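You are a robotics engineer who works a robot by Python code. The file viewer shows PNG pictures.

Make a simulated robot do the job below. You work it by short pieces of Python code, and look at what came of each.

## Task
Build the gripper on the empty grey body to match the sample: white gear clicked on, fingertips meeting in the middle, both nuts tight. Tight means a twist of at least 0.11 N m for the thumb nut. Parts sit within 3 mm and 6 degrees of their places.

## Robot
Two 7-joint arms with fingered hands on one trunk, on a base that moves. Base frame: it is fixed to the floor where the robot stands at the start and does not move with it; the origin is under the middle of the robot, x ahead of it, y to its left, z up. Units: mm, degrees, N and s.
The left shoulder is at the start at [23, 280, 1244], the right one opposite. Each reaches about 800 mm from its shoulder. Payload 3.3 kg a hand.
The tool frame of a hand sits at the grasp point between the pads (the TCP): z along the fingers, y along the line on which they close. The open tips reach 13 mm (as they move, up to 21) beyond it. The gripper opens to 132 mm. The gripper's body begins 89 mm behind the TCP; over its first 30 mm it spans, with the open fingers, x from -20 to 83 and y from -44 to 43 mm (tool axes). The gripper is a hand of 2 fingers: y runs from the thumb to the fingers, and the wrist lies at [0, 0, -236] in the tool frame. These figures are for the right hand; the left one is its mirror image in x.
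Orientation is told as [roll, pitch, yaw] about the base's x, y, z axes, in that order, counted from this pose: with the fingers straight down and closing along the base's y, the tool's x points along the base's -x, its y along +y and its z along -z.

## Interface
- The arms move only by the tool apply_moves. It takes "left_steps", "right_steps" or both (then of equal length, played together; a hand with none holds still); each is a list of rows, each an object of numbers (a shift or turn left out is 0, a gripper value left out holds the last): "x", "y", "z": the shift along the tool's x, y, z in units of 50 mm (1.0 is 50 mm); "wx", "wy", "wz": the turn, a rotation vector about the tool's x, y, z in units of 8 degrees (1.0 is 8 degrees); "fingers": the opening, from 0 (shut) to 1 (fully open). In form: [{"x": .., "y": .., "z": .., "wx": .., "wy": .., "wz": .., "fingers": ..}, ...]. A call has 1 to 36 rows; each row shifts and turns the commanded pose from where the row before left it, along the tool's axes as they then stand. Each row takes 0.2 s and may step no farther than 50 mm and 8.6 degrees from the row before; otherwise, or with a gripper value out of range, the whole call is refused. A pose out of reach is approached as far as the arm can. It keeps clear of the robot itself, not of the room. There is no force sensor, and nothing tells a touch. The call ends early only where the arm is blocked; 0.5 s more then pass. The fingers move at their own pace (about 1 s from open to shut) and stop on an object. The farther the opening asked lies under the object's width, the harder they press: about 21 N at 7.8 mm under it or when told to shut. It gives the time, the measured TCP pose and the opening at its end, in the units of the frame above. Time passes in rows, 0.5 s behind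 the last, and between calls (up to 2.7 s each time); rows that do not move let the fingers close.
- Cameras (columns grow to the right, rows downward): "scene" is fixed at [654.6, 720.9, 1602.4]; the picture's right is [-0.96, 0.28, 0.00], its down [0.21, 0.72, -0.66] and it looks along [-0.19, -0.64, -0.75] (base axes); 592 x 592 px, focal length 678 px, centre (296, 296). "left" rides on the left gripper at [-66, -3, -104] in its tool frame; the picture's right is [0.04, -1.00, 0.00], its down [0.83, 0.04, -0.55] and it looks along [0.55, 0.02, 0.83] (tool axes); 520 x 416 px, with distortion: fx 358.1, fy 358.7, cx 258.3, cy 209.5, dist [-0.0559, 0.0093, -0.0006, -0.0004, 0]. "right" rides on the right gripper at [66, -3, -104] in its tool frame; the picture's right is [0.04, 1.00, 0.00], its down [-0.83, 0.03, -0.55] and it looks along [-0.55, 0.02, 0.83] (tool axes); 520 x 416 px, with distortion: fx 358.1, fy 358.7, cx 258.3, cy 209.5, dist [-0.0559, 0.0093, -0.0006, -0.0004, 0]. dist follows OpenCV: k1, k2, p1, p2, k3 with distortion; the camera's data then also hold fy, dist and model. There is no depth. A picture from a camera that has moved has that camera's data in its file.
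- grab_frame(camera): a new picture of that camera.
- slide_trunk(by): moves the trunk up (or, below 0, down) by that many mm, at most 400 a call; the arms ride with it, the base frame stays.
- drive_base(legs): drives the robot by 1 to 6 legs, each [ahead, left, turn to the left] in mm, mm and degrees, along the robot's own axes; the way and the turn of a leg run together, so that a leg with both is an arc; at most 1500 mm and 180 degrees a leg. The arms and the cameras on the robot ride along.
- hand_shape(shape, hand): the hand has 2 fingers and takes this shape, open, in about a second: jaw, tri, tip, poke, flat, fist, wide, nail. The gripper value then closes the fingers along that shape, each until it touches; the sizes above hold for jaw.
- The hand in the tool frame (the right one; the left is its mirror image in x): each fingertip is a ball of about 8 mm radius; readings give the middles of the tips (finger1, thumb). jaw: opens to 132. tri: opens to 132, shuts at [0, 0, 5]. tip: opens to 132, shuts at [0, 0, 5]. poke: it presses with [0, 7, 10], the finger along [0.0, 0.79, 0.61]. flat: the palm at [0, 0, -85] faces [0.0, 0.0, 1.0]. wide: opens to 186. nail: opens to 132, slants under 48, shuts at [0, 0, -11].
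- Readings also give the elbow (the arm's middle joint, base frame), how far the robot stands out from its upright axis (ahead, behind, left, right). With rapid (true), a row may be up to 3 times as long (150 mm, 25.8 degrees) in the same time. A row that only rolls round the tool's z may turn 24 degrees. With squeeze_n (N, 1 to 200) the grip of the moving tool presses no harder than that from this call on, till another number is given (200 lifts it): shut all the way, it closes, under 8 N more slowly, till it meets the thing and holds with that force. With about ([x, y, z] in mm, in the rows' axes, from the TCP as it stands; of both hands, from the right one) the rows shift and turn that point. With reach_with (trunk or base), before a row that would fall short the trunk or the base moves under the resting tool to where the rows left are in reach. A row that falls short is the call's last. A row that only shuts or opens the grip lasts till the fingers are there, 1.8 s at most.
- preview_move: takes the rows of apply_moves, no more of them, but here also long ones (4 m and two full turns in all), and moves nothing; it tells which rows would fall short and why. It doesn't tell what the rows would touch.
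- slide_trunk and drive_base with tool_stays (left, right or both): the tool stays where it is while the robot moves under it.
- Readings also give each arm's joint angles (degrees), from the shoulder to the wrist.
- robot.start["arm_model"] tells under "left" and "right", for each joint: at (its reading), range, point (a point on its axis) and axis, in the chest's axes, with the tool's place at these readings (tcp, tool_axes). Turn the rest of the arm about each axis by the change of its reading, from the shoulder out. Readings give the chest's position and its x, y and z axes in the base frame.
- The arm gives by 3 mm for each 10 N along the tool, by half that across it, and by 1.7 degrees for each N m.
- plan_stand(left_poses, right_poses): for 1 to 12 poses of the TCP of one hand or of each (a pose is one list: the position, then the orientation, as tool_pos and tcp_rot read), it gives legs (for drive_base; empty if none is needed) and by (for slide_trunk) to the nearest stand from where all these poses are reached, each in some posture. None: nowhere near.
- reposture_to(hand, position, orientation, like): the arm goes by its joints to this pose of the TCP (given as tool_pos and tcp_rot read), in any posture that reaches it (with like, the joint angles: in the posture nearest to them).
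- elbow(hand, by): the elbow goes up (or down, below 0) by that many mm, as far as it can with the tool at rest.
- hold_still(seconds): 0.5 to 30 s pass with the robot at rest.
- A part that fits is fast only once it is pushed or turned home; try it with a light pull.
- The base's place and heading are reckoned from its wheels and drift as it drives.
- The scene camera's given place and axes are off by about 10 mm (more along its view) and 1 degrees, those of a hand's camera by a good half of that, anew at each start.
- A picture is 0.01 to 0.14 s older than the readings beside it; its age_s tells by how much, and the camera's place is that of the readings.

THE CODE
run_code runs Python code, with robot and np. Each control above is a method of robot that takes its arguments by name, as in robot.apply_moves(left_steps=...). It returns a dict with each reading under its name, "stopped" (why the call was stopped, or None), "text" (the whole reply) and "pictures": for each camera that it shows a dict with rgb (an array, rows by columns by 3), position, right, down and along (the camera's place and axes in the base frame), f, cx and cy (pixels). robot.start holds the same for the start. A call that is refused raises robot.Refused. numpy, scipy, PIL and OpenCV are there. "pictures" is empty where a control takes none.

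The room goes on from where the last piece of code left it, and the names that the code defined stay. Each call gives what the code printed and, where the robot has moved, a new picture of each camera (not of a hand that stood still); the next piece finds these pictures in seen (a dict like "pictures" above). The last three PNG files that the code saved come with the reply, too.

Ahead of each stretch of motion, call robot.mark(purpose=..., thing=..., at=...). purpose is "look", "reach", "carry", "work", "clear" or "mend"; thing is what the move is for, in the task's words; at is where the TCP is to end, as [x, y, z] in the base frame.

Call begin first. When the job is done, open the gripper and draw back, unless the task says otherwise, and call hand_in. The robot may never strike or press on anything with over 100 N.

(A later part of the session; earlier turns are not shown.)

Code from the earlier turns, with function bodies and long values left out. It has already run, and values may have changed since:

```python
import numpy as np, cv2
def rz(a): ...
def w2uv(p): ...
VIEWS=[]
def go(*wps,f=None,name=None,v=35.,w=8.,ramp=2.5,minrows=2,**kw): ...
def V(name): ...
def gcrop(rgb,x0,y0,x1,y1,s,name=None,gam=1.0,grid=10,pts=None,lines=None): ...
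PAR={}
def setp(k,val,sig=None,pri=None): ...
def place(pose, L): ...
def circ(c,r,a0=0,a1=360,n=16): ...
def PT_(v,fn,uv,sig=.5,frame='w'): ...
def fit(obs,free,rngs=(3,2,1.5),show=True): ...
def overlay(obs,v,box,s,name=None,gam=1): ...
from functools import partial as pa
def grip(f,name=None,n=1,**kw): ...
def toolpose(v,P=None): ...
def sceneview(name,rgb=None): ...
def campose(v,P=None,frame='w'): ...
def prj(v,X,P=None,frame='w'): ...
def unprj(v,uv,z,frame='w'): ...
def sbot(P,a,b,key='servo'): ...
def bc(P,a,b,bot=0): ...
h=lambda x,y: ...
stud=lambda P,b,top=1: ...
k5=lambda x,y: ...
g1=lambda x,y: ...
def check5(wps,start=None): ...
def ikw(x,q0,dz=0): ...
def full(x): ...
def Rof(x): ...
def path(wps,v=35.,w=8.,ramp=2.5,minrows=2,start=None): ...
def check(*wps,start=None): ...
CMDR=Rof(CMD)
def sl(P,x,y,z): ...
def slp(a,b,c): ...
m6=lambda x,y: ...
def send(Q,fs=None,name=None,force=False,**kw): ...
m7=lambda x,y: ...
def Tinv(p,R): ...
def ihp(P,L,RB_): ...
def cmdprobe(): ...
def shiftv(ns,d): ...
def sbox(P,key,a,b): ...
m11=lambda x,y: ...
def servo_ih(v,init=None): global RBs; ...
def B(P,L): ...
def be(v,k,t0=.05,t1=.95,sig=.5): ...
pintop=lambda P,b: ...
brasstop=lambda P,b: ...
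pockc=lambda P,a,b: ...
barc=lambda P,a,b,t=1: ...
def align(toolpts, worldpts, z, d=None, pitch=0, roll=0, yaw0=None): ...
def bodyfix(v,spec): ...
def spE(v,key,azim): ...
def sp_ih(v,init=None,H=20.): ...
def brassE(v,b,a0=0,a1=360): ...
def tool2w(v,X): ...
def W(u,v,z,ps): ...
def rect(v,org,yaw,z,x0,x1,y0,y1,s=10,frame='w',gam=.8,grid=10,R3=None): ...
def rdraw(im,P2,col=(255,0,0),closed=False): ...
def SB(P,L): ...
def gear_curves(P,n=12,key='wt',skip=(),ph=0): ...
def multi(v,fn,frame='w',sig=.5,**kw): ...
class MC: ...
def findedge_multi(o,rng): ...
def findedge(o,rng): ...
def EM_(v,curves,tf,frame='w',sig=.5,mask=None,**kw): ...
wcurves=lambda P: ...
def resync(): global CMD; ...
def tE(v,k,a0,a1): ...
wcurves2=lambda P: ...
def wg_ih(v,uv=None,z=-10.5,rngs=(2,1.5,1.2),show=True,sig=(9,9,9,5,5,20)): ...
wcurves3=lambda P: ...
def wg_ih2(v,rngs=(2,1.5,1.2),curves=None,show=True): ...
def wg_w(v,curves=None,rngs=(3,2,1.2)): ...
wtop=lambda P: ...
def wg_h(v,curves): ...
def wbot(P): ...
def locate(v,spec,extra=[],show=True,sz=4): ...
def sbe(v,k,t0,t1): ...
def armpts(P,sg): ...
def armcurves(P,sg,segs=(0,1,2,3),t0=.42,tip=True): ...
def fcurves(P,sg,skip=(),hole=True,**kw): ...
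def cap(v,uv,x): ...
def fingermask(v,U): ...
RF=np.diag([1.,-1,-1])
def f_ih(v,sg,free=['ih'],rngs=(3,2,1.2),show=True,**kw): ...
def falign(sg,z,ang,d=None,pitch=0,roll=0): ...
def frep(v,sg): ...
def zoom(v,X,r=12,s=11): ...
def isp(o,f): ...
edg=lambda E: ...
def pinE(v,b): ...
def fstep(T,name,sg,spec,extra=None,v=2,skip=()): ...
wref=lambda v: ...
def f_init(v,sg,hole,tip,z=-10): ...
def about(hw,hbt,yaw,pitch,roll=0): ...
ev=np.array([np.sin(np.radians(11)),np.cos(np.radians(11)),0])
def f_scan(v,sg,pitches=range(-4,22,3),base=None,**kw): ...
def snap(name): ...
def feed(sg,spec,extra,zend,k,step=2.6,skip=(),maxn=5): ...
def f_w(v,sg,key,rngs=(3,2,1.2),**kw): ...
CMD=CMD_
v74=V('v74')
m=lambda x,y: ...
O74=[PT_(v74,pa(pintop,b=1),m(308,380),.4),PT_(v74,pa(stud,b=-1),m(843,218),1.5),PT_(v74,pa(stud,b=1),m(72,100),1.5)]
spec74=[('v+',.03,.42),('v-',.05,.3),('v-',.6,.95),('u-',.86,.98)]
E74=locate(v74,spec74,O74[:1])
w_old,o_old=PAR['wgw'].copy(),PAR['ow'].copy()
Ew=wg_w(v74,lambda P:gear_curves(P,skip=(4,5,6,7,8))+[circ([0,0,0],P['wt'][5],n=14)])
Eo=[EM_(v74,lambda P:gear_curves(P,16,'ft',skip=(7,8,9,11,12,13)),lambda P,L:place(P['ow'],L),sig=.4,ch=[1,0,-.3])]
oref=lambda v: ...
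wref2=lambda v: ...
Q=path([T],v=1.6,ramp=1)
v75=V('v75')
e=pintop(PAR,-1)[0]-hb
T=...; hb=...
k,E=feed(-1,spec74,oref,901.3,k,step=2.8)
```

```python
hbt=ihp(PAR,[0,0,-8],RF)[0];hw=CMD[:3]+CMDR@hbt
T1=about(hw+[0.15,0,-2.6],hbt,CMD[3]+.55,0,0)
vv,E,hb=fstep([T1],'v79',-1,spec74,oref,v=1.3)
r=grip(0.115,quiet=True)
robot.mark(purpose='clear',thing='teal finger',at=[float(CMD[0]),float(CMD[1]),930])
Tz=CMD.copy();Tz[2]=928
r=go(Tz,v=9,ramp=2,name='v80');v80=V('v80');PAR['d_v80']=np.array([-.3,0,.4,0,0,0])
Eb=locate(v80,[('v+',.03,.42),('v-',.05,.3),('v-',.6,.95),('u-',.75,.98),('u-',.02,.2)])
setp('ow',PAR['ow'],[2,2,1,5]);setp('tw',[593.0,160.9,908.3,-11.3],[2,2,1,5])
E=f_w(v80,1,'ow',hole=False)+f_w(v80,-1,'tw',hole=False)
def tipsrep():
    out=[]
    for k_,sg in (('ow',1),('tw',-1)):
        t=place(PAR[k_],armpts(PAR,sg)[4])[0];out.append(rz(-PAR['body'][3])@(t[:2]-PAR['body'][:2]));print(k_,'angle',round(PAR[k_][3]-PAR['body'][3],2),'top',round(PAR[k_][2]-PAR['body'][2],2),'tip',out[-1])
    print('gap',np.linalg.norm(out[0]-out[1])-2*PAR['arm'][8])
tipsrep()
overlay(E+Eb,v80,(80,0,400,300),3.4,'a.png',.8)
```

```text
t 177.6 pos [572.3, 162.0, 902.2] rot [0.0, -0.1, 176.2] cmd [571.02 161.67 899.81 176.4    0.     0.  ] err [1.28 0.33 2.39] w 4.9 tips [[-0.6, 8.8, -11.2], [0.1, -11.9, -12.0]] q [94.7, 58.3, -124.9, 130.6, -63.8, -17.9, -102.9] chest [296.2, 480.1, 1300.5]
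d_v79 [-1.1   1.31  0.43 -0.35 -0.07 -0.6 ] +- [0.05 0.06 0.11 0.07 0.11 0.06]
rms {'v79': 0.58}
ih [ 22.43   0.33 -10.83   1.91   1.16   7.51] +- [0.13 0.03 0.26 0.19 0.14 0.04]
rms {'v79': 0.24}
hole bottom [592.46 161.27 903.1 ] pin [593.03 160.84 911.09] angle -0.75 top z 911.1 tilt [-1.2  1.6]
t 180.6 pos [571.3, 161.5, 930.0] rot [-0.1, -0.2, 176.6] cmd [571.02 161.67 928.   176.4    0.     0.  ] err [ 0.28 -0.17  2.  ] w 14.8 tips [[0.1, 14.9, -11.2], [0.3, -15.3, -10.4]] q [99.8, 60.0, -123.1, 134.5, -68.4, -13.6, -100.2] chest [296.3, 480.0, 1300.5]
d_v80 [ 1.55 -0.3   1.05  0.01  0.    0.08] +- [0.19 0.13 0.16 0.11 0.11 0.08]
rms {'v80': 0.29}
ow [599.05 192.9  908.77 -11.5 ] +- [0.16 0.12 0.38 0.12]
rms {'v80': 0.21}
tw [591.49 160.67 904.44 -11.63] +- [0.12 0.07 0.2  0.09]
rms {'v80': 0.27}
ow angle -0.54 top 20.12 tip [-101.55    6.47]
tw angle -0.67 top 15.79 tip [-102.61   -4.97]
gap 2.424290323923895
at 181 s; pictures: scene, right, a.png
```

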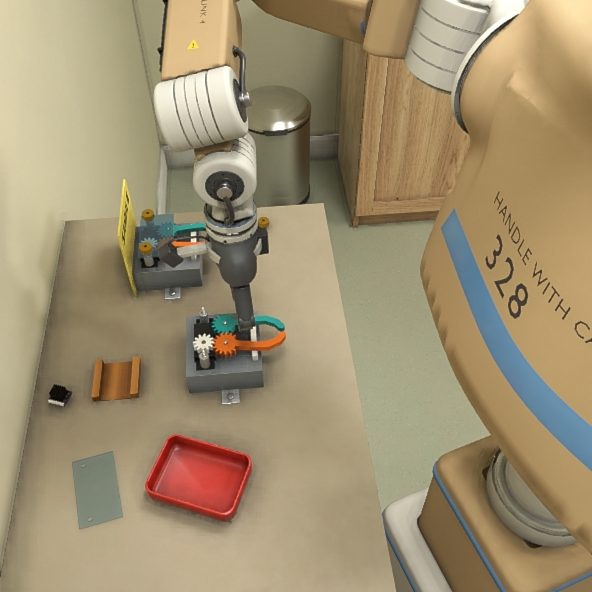

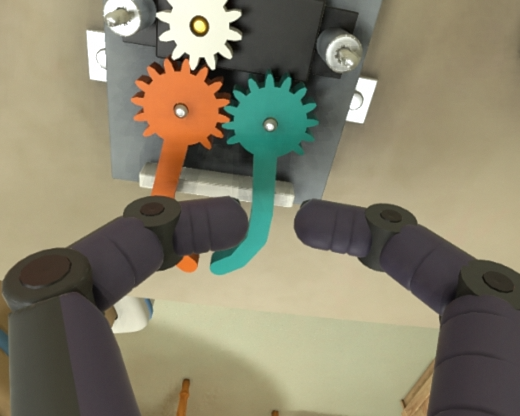

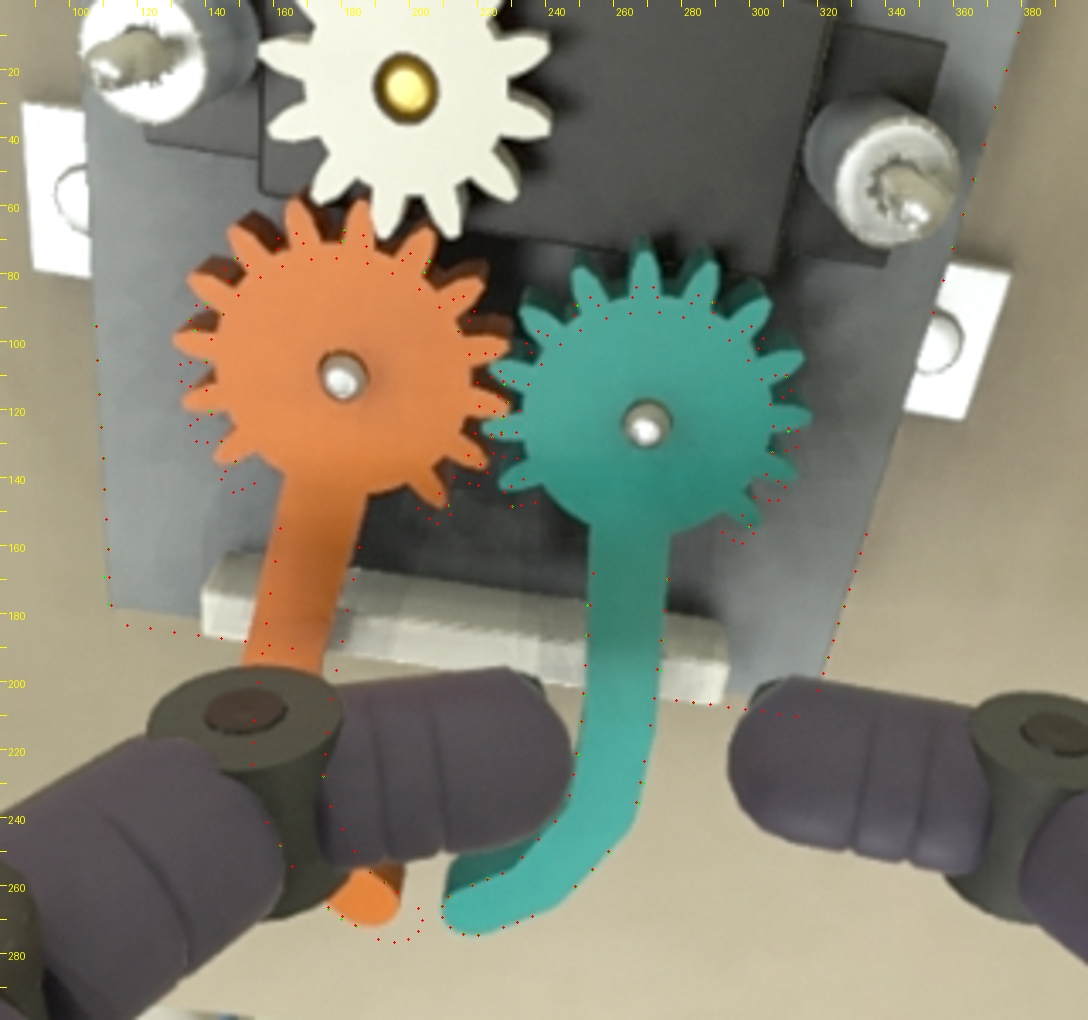

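```python
m=lambda x,y:(80+x/3.4-.5,y/3.4-.5)
O80=[PT_(v80,pa(pintop,b=1),m(341,382),.4),PT_(v80,pa(pintop,b=-1),m(647,430),.4),PT_(v80,pa(bc,a=-1,b=1),m(107,605),.5)]
setp('d_v80',[0,0,0,0,0,0],[2,2,2,.1,.1,.1]);fit(O80,['d_v80'],(2,))
Eb=locate(v80,[('v+',.03,.42),('v-',.05,.3),('v-',.6,.95),('u-',.88,.98)],O80)
setp('ow',[599.1,192.6,908.3,-14],[1,1,1,5]);setp('tw',[593.0,160.9,908.3,-11.],[1,1,1,5])
E=f_w(v80,1,'ow',hole=False,segs=(0,),rngs=(4,3,2,1.2))+f_w(v80,-1,'tw',hole=False)
tipsrep()
setp('wgw',w_old,[2,2,.2,10,.2,.2]);Ew=wg_w(v80,lambda P:gear_curves(P,skip=(4,5,6,7,8))+[circ([0,0,0],P['wt'][5],n=14)])
overlay(E+Eb+Ew,v80,(80,0,400,300),3.4,'a.png',.8)
```

```text
d_v80 [-1.02 -0.15  0.67  0.    0.01  0.05] +- [0.22 0.13 0.57 0.1  0.1  0.09]
rms {'v80': 0.49}
d_v80 [-0.91 -0.    0.99  0.15  0.05  0.1 ] +- [0.12 0.12 0.15 0.11 0.11 0.08]
rms {'v80': 0.43}
ow [598.96 193.01 908.21 -14.23] +- [0.08 0.06 0.23 0.05]
rms {'v80': 0.19}
tw [592.73 160.98 908.15 -11.06] +- [0.07 0.03 0.16 0.04]
rms {'v80': 0.27}
ow angle -3.27 top 19.56 tip [-102.05   10.07]
tw angle -0.1 top 19.5 tip [-101.56   -5.16]
gap 6.178420440421553
wgw [626.18 183.17 909.43 193.71   0.02   0.04] +- [0.03 0.04 0.18 0.1  0.2  0.2 ]
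rms {'v80': 0.2}
at 181 s; pictures: a.png
```

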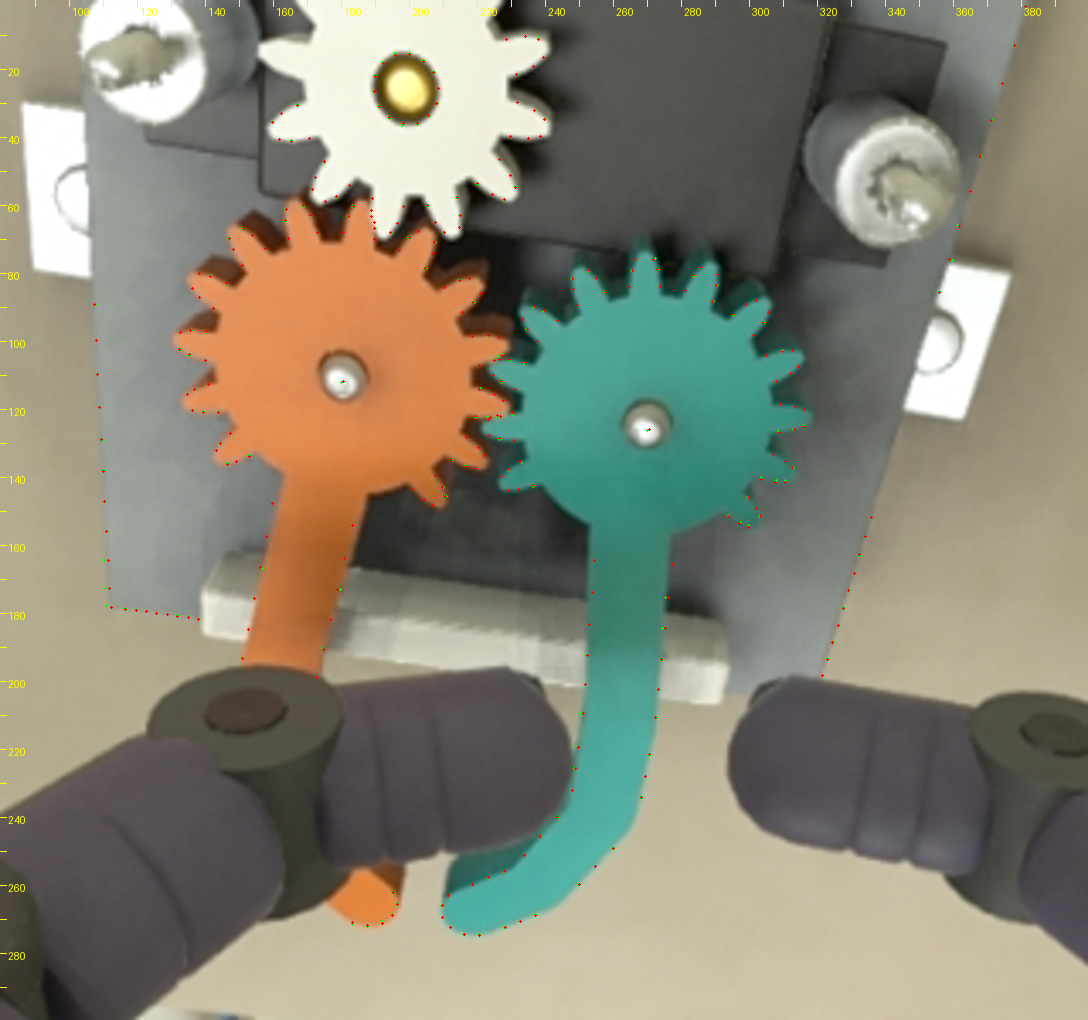

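```python
O=PAR['body'][:2].copy();TH=PAR['body'][3]
robot.mark(purpose='mend',thing='orange finger',at=[float(x) for x in W(-84,33,899,92)[:3]])
r=go(W(-72,22,930,135),W(-84,42,915,95),W(-84,42,899,92),v=18,ramp=2,f=0.02,name='v81');v81=V('v81')
gcrop(v81['rgb'],60,0,460,300,2.7,'a.png',.8)
```

```text
t 184.1 pos [550.3, 230.8, 899.3] rot [0.1, -0.1, 81.2] cmd [548.88 228.58 899.    81.04   0.     0.  ] err [1.42 2.22 0.3 ] w 2.8 tips [[0.0, 9.2, -11.3], [0.2, -10.1, -11.0]] q [90.4, 41.6, -122.3, 134.6, -65.7, -22.1, 12.9] chest [296.2, 480.2, 1304.0]
at 184 s; pictures: scene, right, a.png
```

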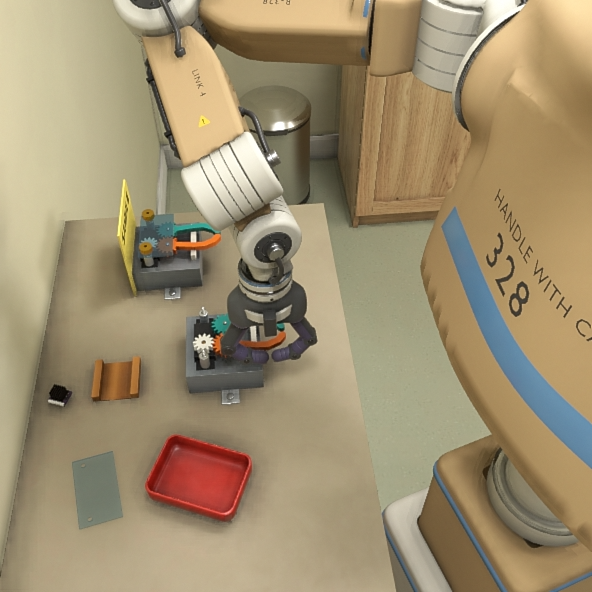

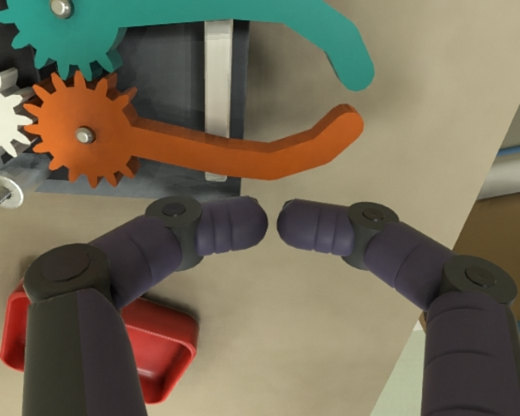

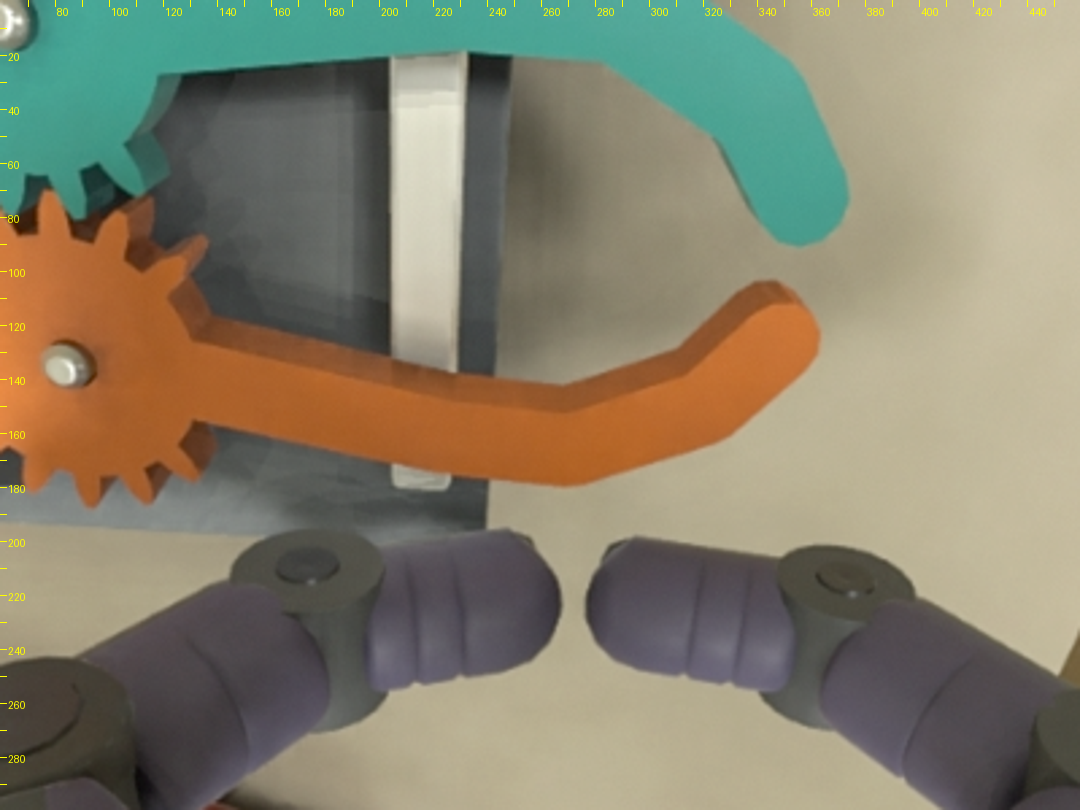

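```python
def fcheck(v,spec,o0):
    Ob=[]
    Eb=locate(v,spec)
    setp('ow',[599.0,192.7,908.2,TH+o0],[.7,.7,.5,5]);setp('tw',PAR['tw'],[.7,.7,.5,5])
    E=f_w(v,1,'ow',hole=False,rngs=(5,3,2,1.2))+f_w(v,-1,'tw',hole=False);tipsrep();return E+Eb
spec81=[('u-',.3,.62),('v+',.03,.12),('v+',.3,.6),('bar0',.35,.65),('bar1',.35,.65)]
PAR['d_v81']=np.array([0,.5,0,0,0,0.])
E=fcheck(v81,spec81,-3.27)
print('tcp',w2uv(toolpose(v81)[0]))
dv=w2uv(toolpose(v81)[0])[1]-42
r=go(W(-84,33.7-dv,899,92),v=2.5,ramp=1,name='v82');v82=V('v82');PAR['d_v82']=PAR['d_v81'].copy()
E=fcheck(v82,spec81[:1]+spec81[3:],-0.6)
print('tcp',w2uv(toolpose(v82)[0]))
overlay(E,v82,(40,0,420,260),2.8,'a.png',.8)
```

```text
d_v81 [ 0.61  0.4   1.63 -0.   -0.03  0.06] +- [0.21 0.58 0.94 0.12 0.11 0.1 ]
rms {'v81': 0.2}
ow [599.53 192.14 909.2  -14.16] +- [0.06 0.04 0.11 0.04]
rms {'v81': 0.25}
tw [592.68 161.1  908.37 -10.86] +- [0.07 0.05 0.14 0.09]
rms {'v81': 0.18}
ow angle -3.2 top 20.55 tip [-101.32    9.23]
tw angle 0.1 top 19.72 tip [-101.67   -5.3 ]
gap 5.472149220990982
tcp [-83.47  42.51]
t 185.3 pos [547.9, 220.0, 900.9] rot [0.2, -0.1, 81.3] cmd [547.21 219.93 899.    81.04   0.     0.  ] err [0.69 0.07 1.9 ] w 2.8 tips [[0.0, 9.2, -11.3], [0.2, -10.1, -11.0]] q [90.5, 44.1, -122.8, 135.3, -65.6, -22.5, 10.8] chest [296.2, 480.3, 1304.0]
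d_v82 [ 0.15 -0.03  1.41  0.    0.01  0.  ] +- [0.31 1.47 0.94 0.12 0.12 0.11]
rms {'v82': 0.39}
ow [599.59 192.61 909.02 -11.95] +- [0.07 0.05 0.11 0.04]
rms {'v82': 0.28}
tw [592.95 160.43 909.63 -11.02] +- [0.04 0.02 0.07 0.03]
rms {'v82': 0.28}
ow angle -0.99 top 20.38 tip [-101.03    6.86]
tw angle -0.06 top 20.98 tip [-101.25   -5.7 ]
gap 3.5033633889310885
tcp [-83.84  33.19]
at 185 s; pictures: scene, right, a.png
```

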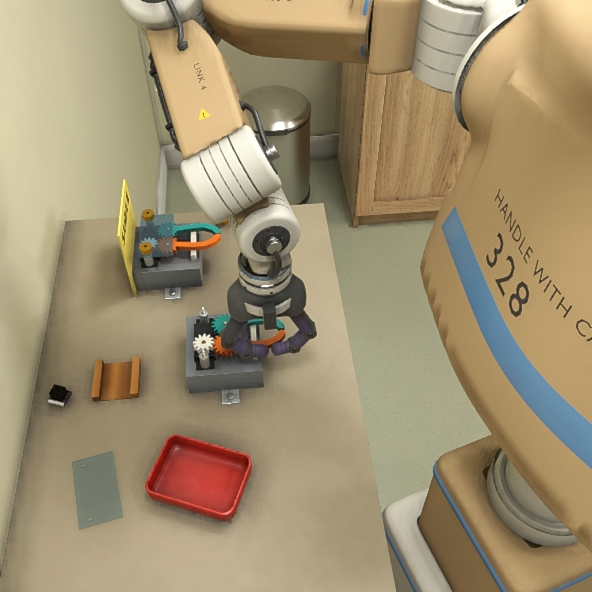

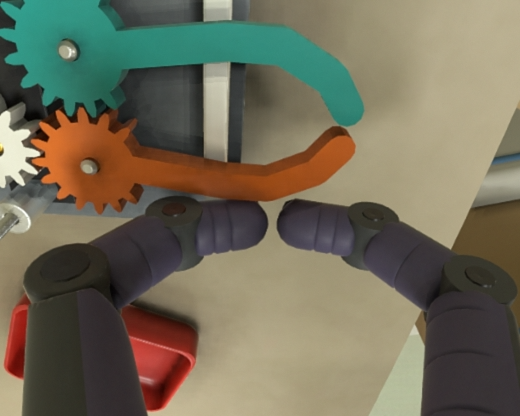

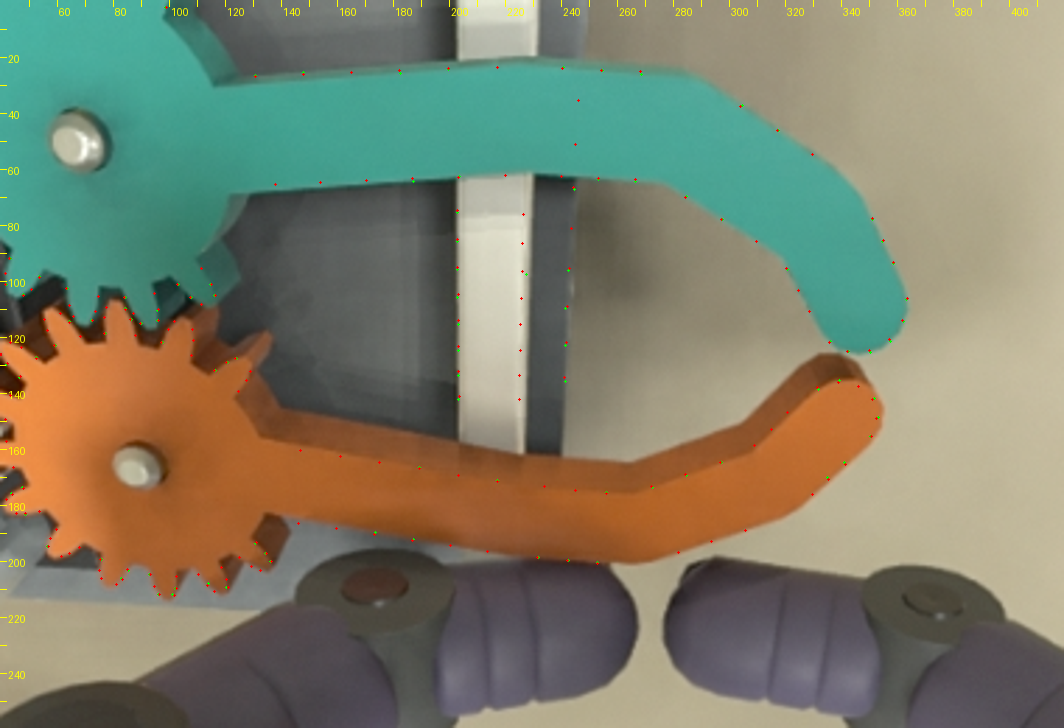

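```python
T=CMD.copy();T[:3]-=1.7*ev
r=go(T,v=1,ramp=1,name='v83');v83=V('v83');PAR['d_v83']=PAR['d_v82'].copy()
E=fcheck(v83,spec81[:1]+spec81[3:],0.6)
overlay(E,v83,(40,0,420,260),2.8,'a.png',.8)
```

```text
t 186.2 pos [547.0, 218.0, 900.5] rot [0.2, -0.1, 81.3] cmd [546.88 218.26 899.    81.04   0.     0.  ] err [ 0.12 -0.26  1.5 ] w 2.8 tips [[0.0, 9.2, -11.3], [0.2, -10.1, -11.0]] q [90.6, 44.7, -122.8, 135.5, -65.7, -22.5, 10.5] chest [296.3, 480.3, 1304.0]
d_v83 [ 0.21 -0.04  1.74 -0.    0.    0.02] +- [0.31 1.47 0.95 0.12 0.12 0.11]
rms {'v83': 0.2}
ow [599.48 192.71 909.26  -9.77] +- [0.06 0.05 0.1  0.04]
rms {'v83': 0.33}
tw [592.94 160.72 909.66 -10.79] +- [0.04 0.02 0.08 0.03]
rms {'v83': 0.27}
ow angle 1.19 top 20.61 tip [-100.75    4.14]
tw angle 0.17 top 21.02 tip [-101.36   -5.71]
gap 0.8071627791973466
at 186 s; pictures: scene, a.png
```

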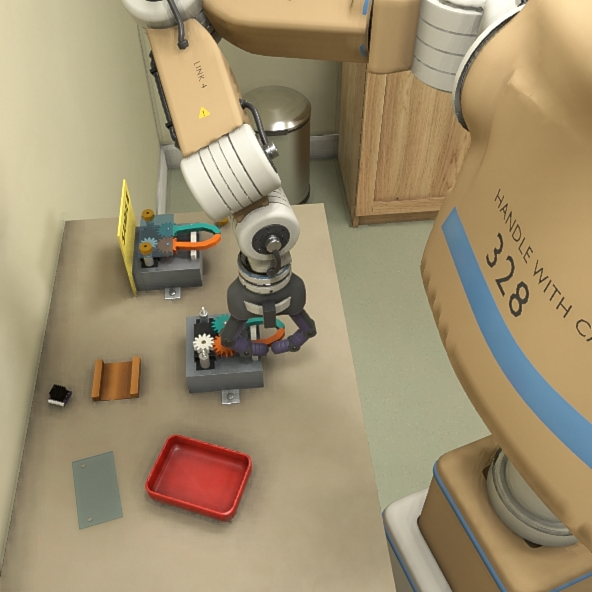

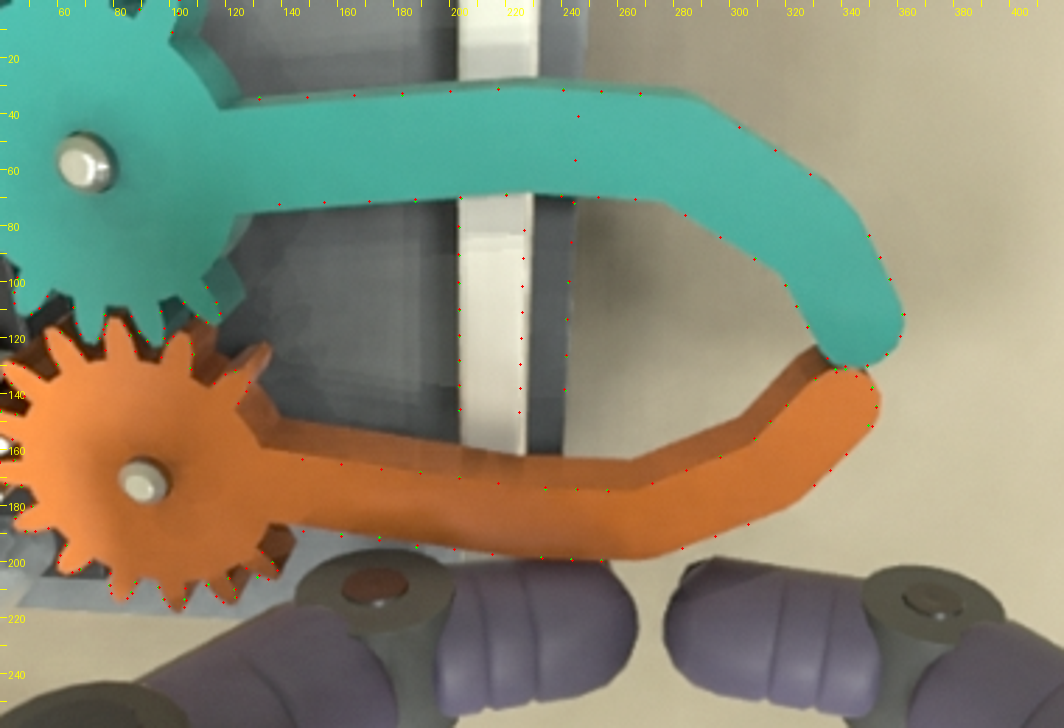

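```python
import inspect
from PIL import Image
print([v['name'] for v in VIEWS][:200])
print(VIEWS[-1].keys())
sc=robot.grab_frame(camera='scene')
print(type(sc), sc.keys())
rgb=sc['pictures']['scene']['rgb'] if 'pictures' in sc else sc['rgb']
Image.fromarray(rgb).resize((1184,1184),Image.LANCZOS).save('scene_now.png')
Image.fromarray(V('v83')['rgb']).resize((1040,832),Image.LANCZOS).save('hand_now.png')
print(PAR['cdim'], PAR['stud'], PAR['snh'], PAR['sbody'])
```

```text
['v0', 'v1', 'v2', 'v3', 'v4', 'v5', 'v6', 'v7', 'v8', 'v9', 'v10', 'v11', 'v12', 'v13', 'v14', 'v15', 'v16', 'v17', 'v18', 'v19', 'v20', 'v21', 'v22', 'v23', 'v24', 'v25', 'v26', 'v27', 'v28', 'v29', 'v30', 'v31', 'v32', 'v33', 'v34', 'v35', 'v36', 'v37', 'v38', 'v39', 'v40', 'v41', 'v42', 'v43', 'v44', 'v45', 'v46', 'v47', 'v48', 'v49', 'v50', 'v51', 'v52', 'v53', 'v54', 'v55', 'v56', 'v57', 'v58', 'v59', 'v60', 'v61', 'v62', 'v63', 'v64', 'v65', 'v66', 'v67', 'v68', 'v69', 'v70', 'v71', 'v72', 'v73', 'v74', 'v75', 'v76', 'v77', 'v78', 'v79', 'v80', 'v81', 'v82', 'v83']
dict_keys(['name', 'rgb', 'p', 'R', 'cam', 'tips', 'w', 'cmd', 'q', 'cmdR', '_f', '_tc'])
<class 'dict'> dict_keys(['stopped', 'text', 'taken', 'pictures'])
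[24.89 43.62 12.   35.03] [35.08 32.96] [38.61] [665.97 -28.85 888.52 -10.84]
at 186 s; pictures: scene_now.png, hand_now.png
```

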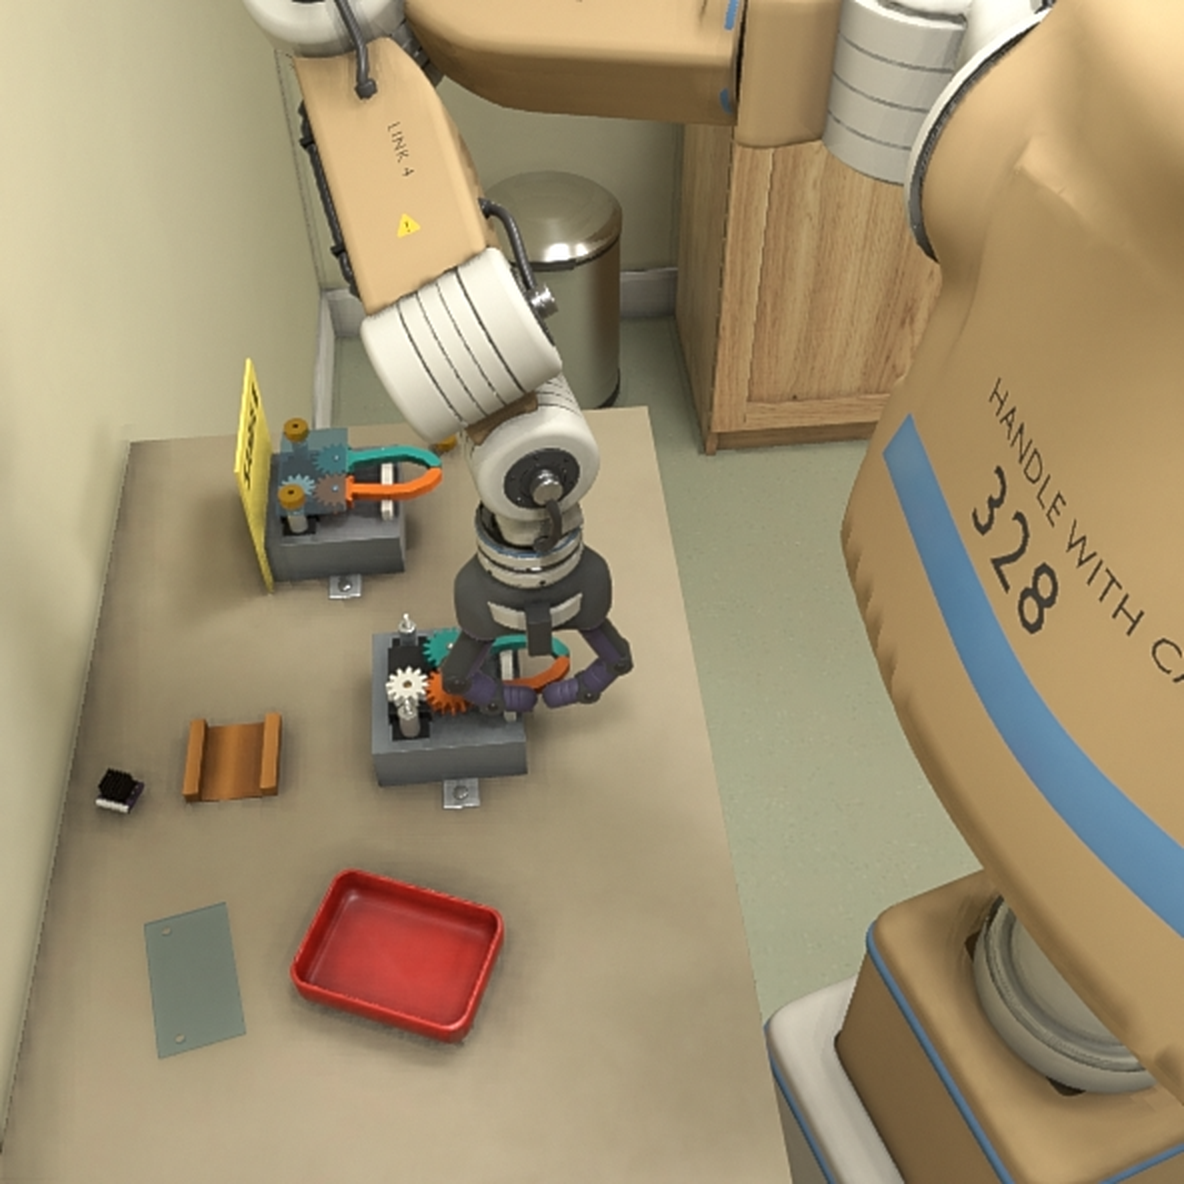

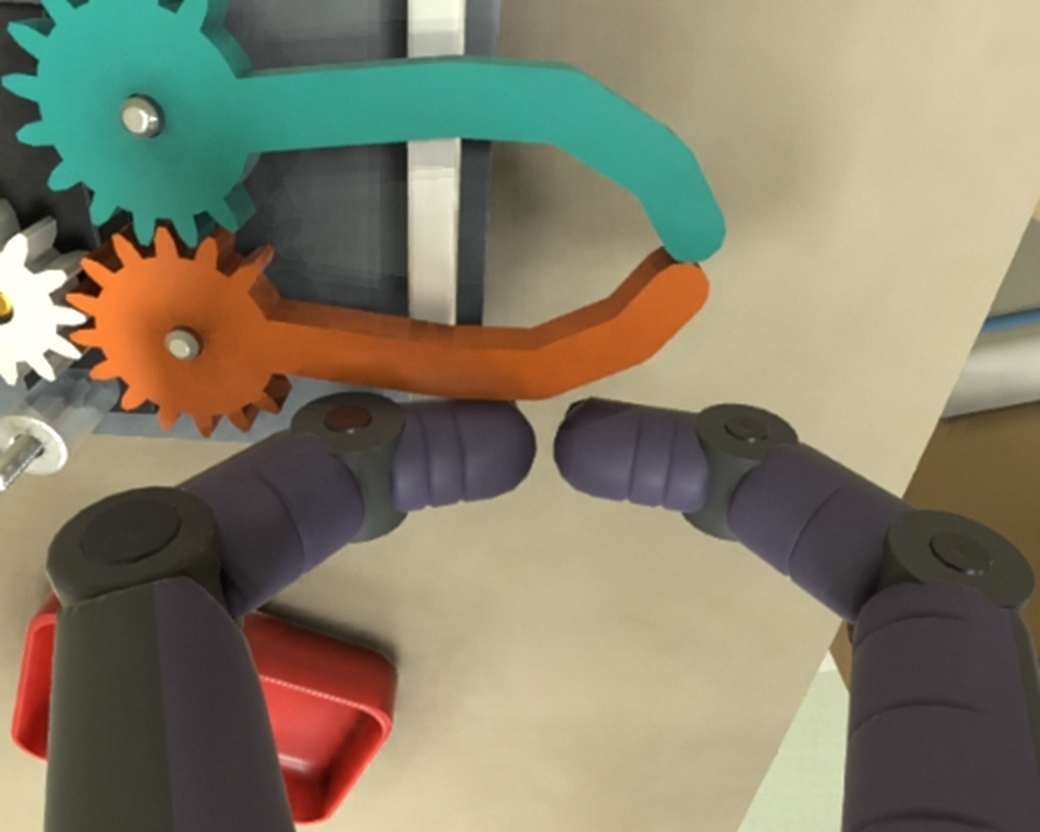

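```python
for v in VIEWS:
    print(v['name'], np.round(v['cmd'],1), round(v['w'],1), np.round(np.array(v['tips']).ravel(),1) if not isinstance(v['tips'],dict) else v['tips'])
```

```text
v0 [ 696.5  427.6 1118.6    5.9] 131.5 [  0.3  73.8   5.    0.3 -74.    5. ]
v1 [ 598.7  379.6 1053.6   68. ] 90.9 [  0.5  54.1   6.3   0.4 -53.7   5.6]
v2 [526.2 356.2 964.3 116. ] 54.5 [  0.1  36.    6.2   0.  -36.2   4.8]
v3 [534.3 366.  917.3 115.5] 43.9 [  1.5  30.5   5.4  -0.2 -30.2   3.3]
v4 [533.6 365.  892.6 115.5] 25.5 [ -0.1  19.1   3.6  -0.1 -20.3   3.5]
v5 [590.2 256.2 979.3 -45. ] 0.2 [ 0.4  4.9  4.   0.2 -5.6  3.9]
v6 [505.8 360.4 931.6  21.9 -13.3   0.1] 77.2 [ -0.4  47.    5.5  -0.2 -47.4   5.4]
v7 [507.6 375.5 870.3  31.4 -16.    0. ] 72.8 [  0.4  43.5   4.6   0.4 -45.2   4.8]
v8 [512.6 379.5 892.2  31.4 -14.    0. ] 49.5 [  0.4  34.8   5.4  -0.1 -31.4   4.2]
v9 [ 568.8  473.1  890.  -125.    74.     0. ] 49.5 [  0.4  34.8   5.4  -0.1 -31.4   4.2]
v10 [ 568.8  473.1  864.  -125.    75.     0. ] 49.5 [ -0.6  33.2   5.2  -0.1 -31.4   4.2]
v11 [ 548.2  443.6  883.  -125.    73.     0. ] 73.6 [  0.3  45.2   4.4   0.2 -46.    4.7]
v12 [573. 479. 930. 145.  -0.   0.] 47.4 [ -0.1  30.9   4.9   0.5 -33.2   5.1]
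v13 [573.6 478.6 885.3 145.4   0.    0. ] 24.2 [  0.7  19.8   5.9   0.5 -18.7   3.6]
v14 [574.  474.  915.  145.4   0.    0. ] 24.3 [  0.7  19.8   5.9   0.  -18.5   5. ]
v15 [624.3 172.7 968.   79.3   0.    0. ] 24.8 [  0.7  19.8   5.9   0.  -18.5   5. ]
v16 [624.2 170.1 930.   79.4   0.    0. ] 24.8 [  0.7  19.8   5.9   0.  -18.5   5. ]
v17 [623.2 170.5 923.   79.4   0.    0. ] 24.8 [  0.7  19.8   5.9   0.  -18.5   5. ]
v18 [623.6 170.5 915.   79.4   0.    0. ] 24.8 [  0.7  19.8   5.9   0.  -18.5   5. ]
v19 [623.6 170.5 902.   79.4   0.    0. ] 24.8 [  0.3  18.9   3.3  -0.8 -19.4   3.6]
v20 [623.6 170.5 900.8  79.4   0.    0. ] 36.8 [ -0.1  24.5   4.4   0.5 -26.1   3.5]
v21 [623.6 170.5 945.   79.4   0.    0. ] 35.5 [  0.1  26.2   5.8   0.6 -26.9   5.1]
v22 [703.  222.8 893.   79.4   0.    0. ] 28.3 [  0.1  20.6   4.7   0.6 -22.6   4. ]
v23 [702.8 221.6 867.4  79.4   0.    0. ] 9.2 [ -0.6  11.6   4.7  -0.2 -11.2   3.5]
v24 [630.2 204.6 942.5  79.4   0.    0. ] 8.9 [ -0.5  11.2   3.9  -0.2 -11.2   3.5]
v25 [630.4 205.8 940.   79.4   0.    0. ] 8.9 [ -0.5  11.2   3.9  -0.2 -11.2   3.5]
v26 [630.5 205.4 933.   79.4   0.    0. ] 9.0 [ -0.5  11.2   3.9  -0.2 -11.2   3.5]
v27 [630.5 205.4 908.3  79.4   0.    0. ] 8.9 [ -0.5  11.2   3.9  -0.2 -11.2   3.5]
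v28 [505.1 289.1 891.   79.4   0.    0. ] 27.6 [  0.6  21.8   5.4  -0.3 -20.6   4.8]
v29 [504.3 287.9 867.3  79.4   0.    0. ] 10.4 [  0.1  11.7   3.4   0.8 -11.1   4.4]
v30 [617.3 136.1 941.   79.4   0.    0. ] 10.3 [  0.7  13.4   4.6   0.8 -11.1   4.4]
v31 [617.9 135.8 933.   79.4   0.    0. ] 10.3 [  0.7  13.4   4.6   0.8 -11.1   4.4]
v32 [617.9 135.8 908.2  79.4   0.    0. ] 10.3 [ -0.1  12.1   4.    0.8 -11.1   4.4]
v33 [590.1 -25.8 965.   81.    0.    0. ] 127.5 [ -0.2  74.5   5.2   0.3 -74.    5.2]
v34 [ 715.2 -121.4  905.   117.     0.     0. ] 38.7 [ -0.2  26.7 -10.5   0.  -27.9 -11.2]
v35 [ 710.2 -121.7  862.   117.3    0.     0. ] 38.8 [ -0.2  26.7 -10.5   0.  -27.9 -11.2]
v36 [ 710.6 -121.5  846.7  117.3    0.     0. ] 38.8 [ -0.2  26.7 -10.5   0.  -27.9 -11.2]
v37 [ 710.6 -121.5  846.7  117.3    0.     0. ] 22.9 [  0.1  18.  -10.5  -0.2 -21.5 -12.1]
v38 [ 710.6 -121.5  866.7  117.3    0.     0. ] 22.2 [  0.1  18.  -10.5  -0.1 -21.7 -11. ]
v39 [ 710.6 -121.5  866.7  117.3    0.     0. ] 22.2 [  0.1  18.  -10.5  -0.1 -21.7 -11. ]
v40 [623.8 185.2 910.  102.4   0.    0. ] 21.2 [ -0.3  17.2 -10.9  -0.6 -20.9 -10.4]
v41 [623.4 186.1 906.8 102.4   0.    0. ] 21.2 [ -0.3  17.2 -10.9  -0.6 -20.9 -10.4]
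v42 [622.5 185.8 901.9 102.4   0.    0. ] 21.1 [ -0.3  17.2 -10.9  -0.6 -20.9 -10.4]
v43 [622.6 186.  899.4 102.4   0.    0. ] 21.6 [ -0.3  17.2 -10.9  -0.6 -20.9 -10.4]
v44 [625.3 182.9 913.  103.    0.    0. ] 31.7 [ -0.1  24.4 -11.2   0.6 -25.  -11.4]
v45 [625.3 182.9 903.  103.    0.    0. ] 0.2 [ -0.1   4.  -12.8  -0.5  -7.  -11.6]
v46 [625.3 182.9 899.5 103.    0.    0. ] 0.2 [ -0.1   4.  -12.8  -0.2  -7.  -12.8]
v47 [625.3 182.9 896.  103.    0.    0. ] 0.2 [ -0.3   3.2 -13.2   0.4  -6.  -13.7]
v48 [625.3 182.9 892.5 103.    0.    0. ] 0.9 [  0.3   4.6 -13.5   0.5  -6.1 -14.8]
v49 [625.4 183.  911.  103.8   0.    0. ] 35.7 [ -0.2  25.8 -11.6   1.1 -25.9 -10.7]
v50 [625.3 183.3 897.6 103.8   0.    0. ] 36.1 [ -0.2  25.8 -11.6   0.  -25.6 -12.2]
v51 [625.3 183.3 897.6 103.8   0.    0. ] 23.8 [  0.2  19.1 -10.6   0.6 -20.7 -12. ]
v52 [625.3 183.3 901.1 103.8   0.    0. ] 22.8 [  0.8  17.1 -11.    0.6 -20.7 -12. ]
v53 [625.3 183.3 903.6 103.8   0.    0. ] 20.9 [  0.8  17.1 -11.    0.6 -19.6 -10.9]
v54 [487.   18.5 872.   67.5   0.    0. ] 21.9 [  0.   17.9 -11.    0.4 -19.4 -10.9]
v55 [486.6  18.4 845.3  67.2   0.    0. ] 22.0 [  0.   17.9 -11.   -0.2 -19.5 -12.7]
v56 [486.6  18.4 845.3  67.2   0.    0. ] 10.5 [  0.2  11.7 -11.7  -0.7 -12.7 -12. ]
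v57 [486.6  18.4 865.3  67.2   0.    0. ] 5.5 [  0.4   9.3 -10.9  -0.6 -11.6 -12.7]
v58 [576.9 197.9 911.5 162.8   0.    0. ] 5.4 [  0.4   9.3 -10.9  -0.6 -11.6 -12.7]
v59 [577.3 197.1 910.1 162.8   0.    0. ] 5.4 [  0.4   9.3 -10.9  -0.6 -11.6 -12.7]
v60 [576.8 196.7 904.9 162.8   0.    0. ] 5.4 [  0.4   9.3 -10.9  -0.6 -11.6 -12.7]
v61 [576.5 197.6 904.6 162.2  -5.5   0. ] 5.4 [  0.4   9.3 -10.9  -0.6 -11.6 -12.7]
v62 [576.5 197.6 904.6 162.2  -5.5   0. ] 5.4 [  0.4   9.3 -10.9  -0.6 -11.6 -12.7]
v63 [575.7 198.3 907.9 162.4 -12.    0. ] 5.2 [  0.2  10.  -11.8  -0.1 -10.7 -11.9]
v64 [575.7 198.  905.3 162.4 -12.    0. ] 5.2 [  0.2  10.  -11.8  -0.1 -10.7 -11.9]
v65 [575.2 197.8 902.7 162.4 -12.    0. ] 5.2 [  0.1   8.6 -10.9  -0.1 -10.7 -11.9]
v66 [574.8 197.8 900.1 162.4 -12.    0. ] 5.3 [  0.2   9.9 -11.4  -0.1 -10.7 -11.9]
v67 [574.9 198.  897.5 162.4 -12.    0. ] 4.9 [  0.2   9.9 -11.4  -0.1 -10.7 -11.9]
v68 [574.9 198.  915.  162.4 -12.    0. ] 15.3 [ -0.3  16.2 -11.2   0.4 -16.1 -11.8]
v69 [760.8  33.8 878.   65.    0.    0. ] 21.2 [  0.3  19.  -11.5   0.6 -18.8 -12.1]
v70 [771.   89.8 849.2  54.3   0.    0. ] 5.0 [  0.2   8.3 -11.4   0.7 -12.1 -12.5]
v71 [764.3  52.6 863.   85.9   0.    0. ] 20.5 [ -0.8  18.2 -11.3  -0.4 -18.6 -11.2]
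v72 [763.7  52.7 845.   85.9   0.    0. ] 6.4 [ -0.1  10.9 -10.1  -0.2 -11.8 -12.1]
v73 [763.7  52.7 865.   85.9   0.    0. ] 6.5 [  0.1   9.7 -11.3  -0.3 -12.4 -12.4]
v74 [571.2 161.9 912.  175.7   0.    0. ] 6.5 [  0.1   9.7 -11.3  -0.3 -12.4 -12.4]
v75 [570.4 162.7 908.8 175.9   0.    0. ] 4.6 [ -0.6   8.8 -11.2   0.1 -11.9 -12. ]
v76 [570.7 162.4 908.  175.9   0.    0. ] 4.6 [ -0.6   8.8 -11.2   0.1 -11.9 -12. ]
v77 [570.8 162.3 905.2 175.9   0.    0. ] 4.8 [ -0.6   8.8 -11.2   0.1 -11.9 -12. ]
v78 [570.9 161.9 902.4 175.9   0.    0. ] 4.9 [ -0.6   8.8 -11.2   0.1 -11.9 -12. ]
v79 [571.  161.7 899.8 176.4   0.    0. ] 4.9 [ -0.6   8.8 -11.2   0.1 -11.9 -12. ]
v80 [571.  161.7 928.  176.4   0.    0. ] 14.8 [  0.1  14.9 -11.2   0.3 -15.3 -10.4]
v81 [548.9 228.6 899.   81.    0.    0. ] 2.8 [  0.    9.2 -11.3   0.2 -10.1 -11. ]
v82 [547.2 219.9 899.   81.    0.    0. ] 2.8 [  0.    9.2 -11.3   0.2 -10.1 -11. ]
v83 [546.9 218.3 899.   81.    0.    0. ] 2.8 [  0.    9.2 -11.3   0.2 -10.1 -11. ]
at 186 s; pictures: none, as the robot has not moved
```

```python
ims=[]
for n in ['v34','v36','v37','v38']:
    ims.append(Image.fromarray(V(n)['rgb']).crop((140,140,400,300)).resize((780,480),Image.LANCZOS))
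M=Image.new('RGB',(1560,960))
for i,im in enumerate(ims): M.paste(im,((i%2)*780,(i//2)*480))
M.save('nails.png')
ims=[]
for n in ['v0','v1','v22','v33']:
    ims.append(Image.fromarray(V(n)['rgb']).resize((780,624),Image.LANCZOS))
M=Image.new('RGB',(1560,1248))
for i,im in enumerate(ims): M.paste(im,((i%2)*780,(i//2)*624))
M.save('cov_old.png')
```

```text
at 186 s; pictures: nails.png, cov_old.png
```

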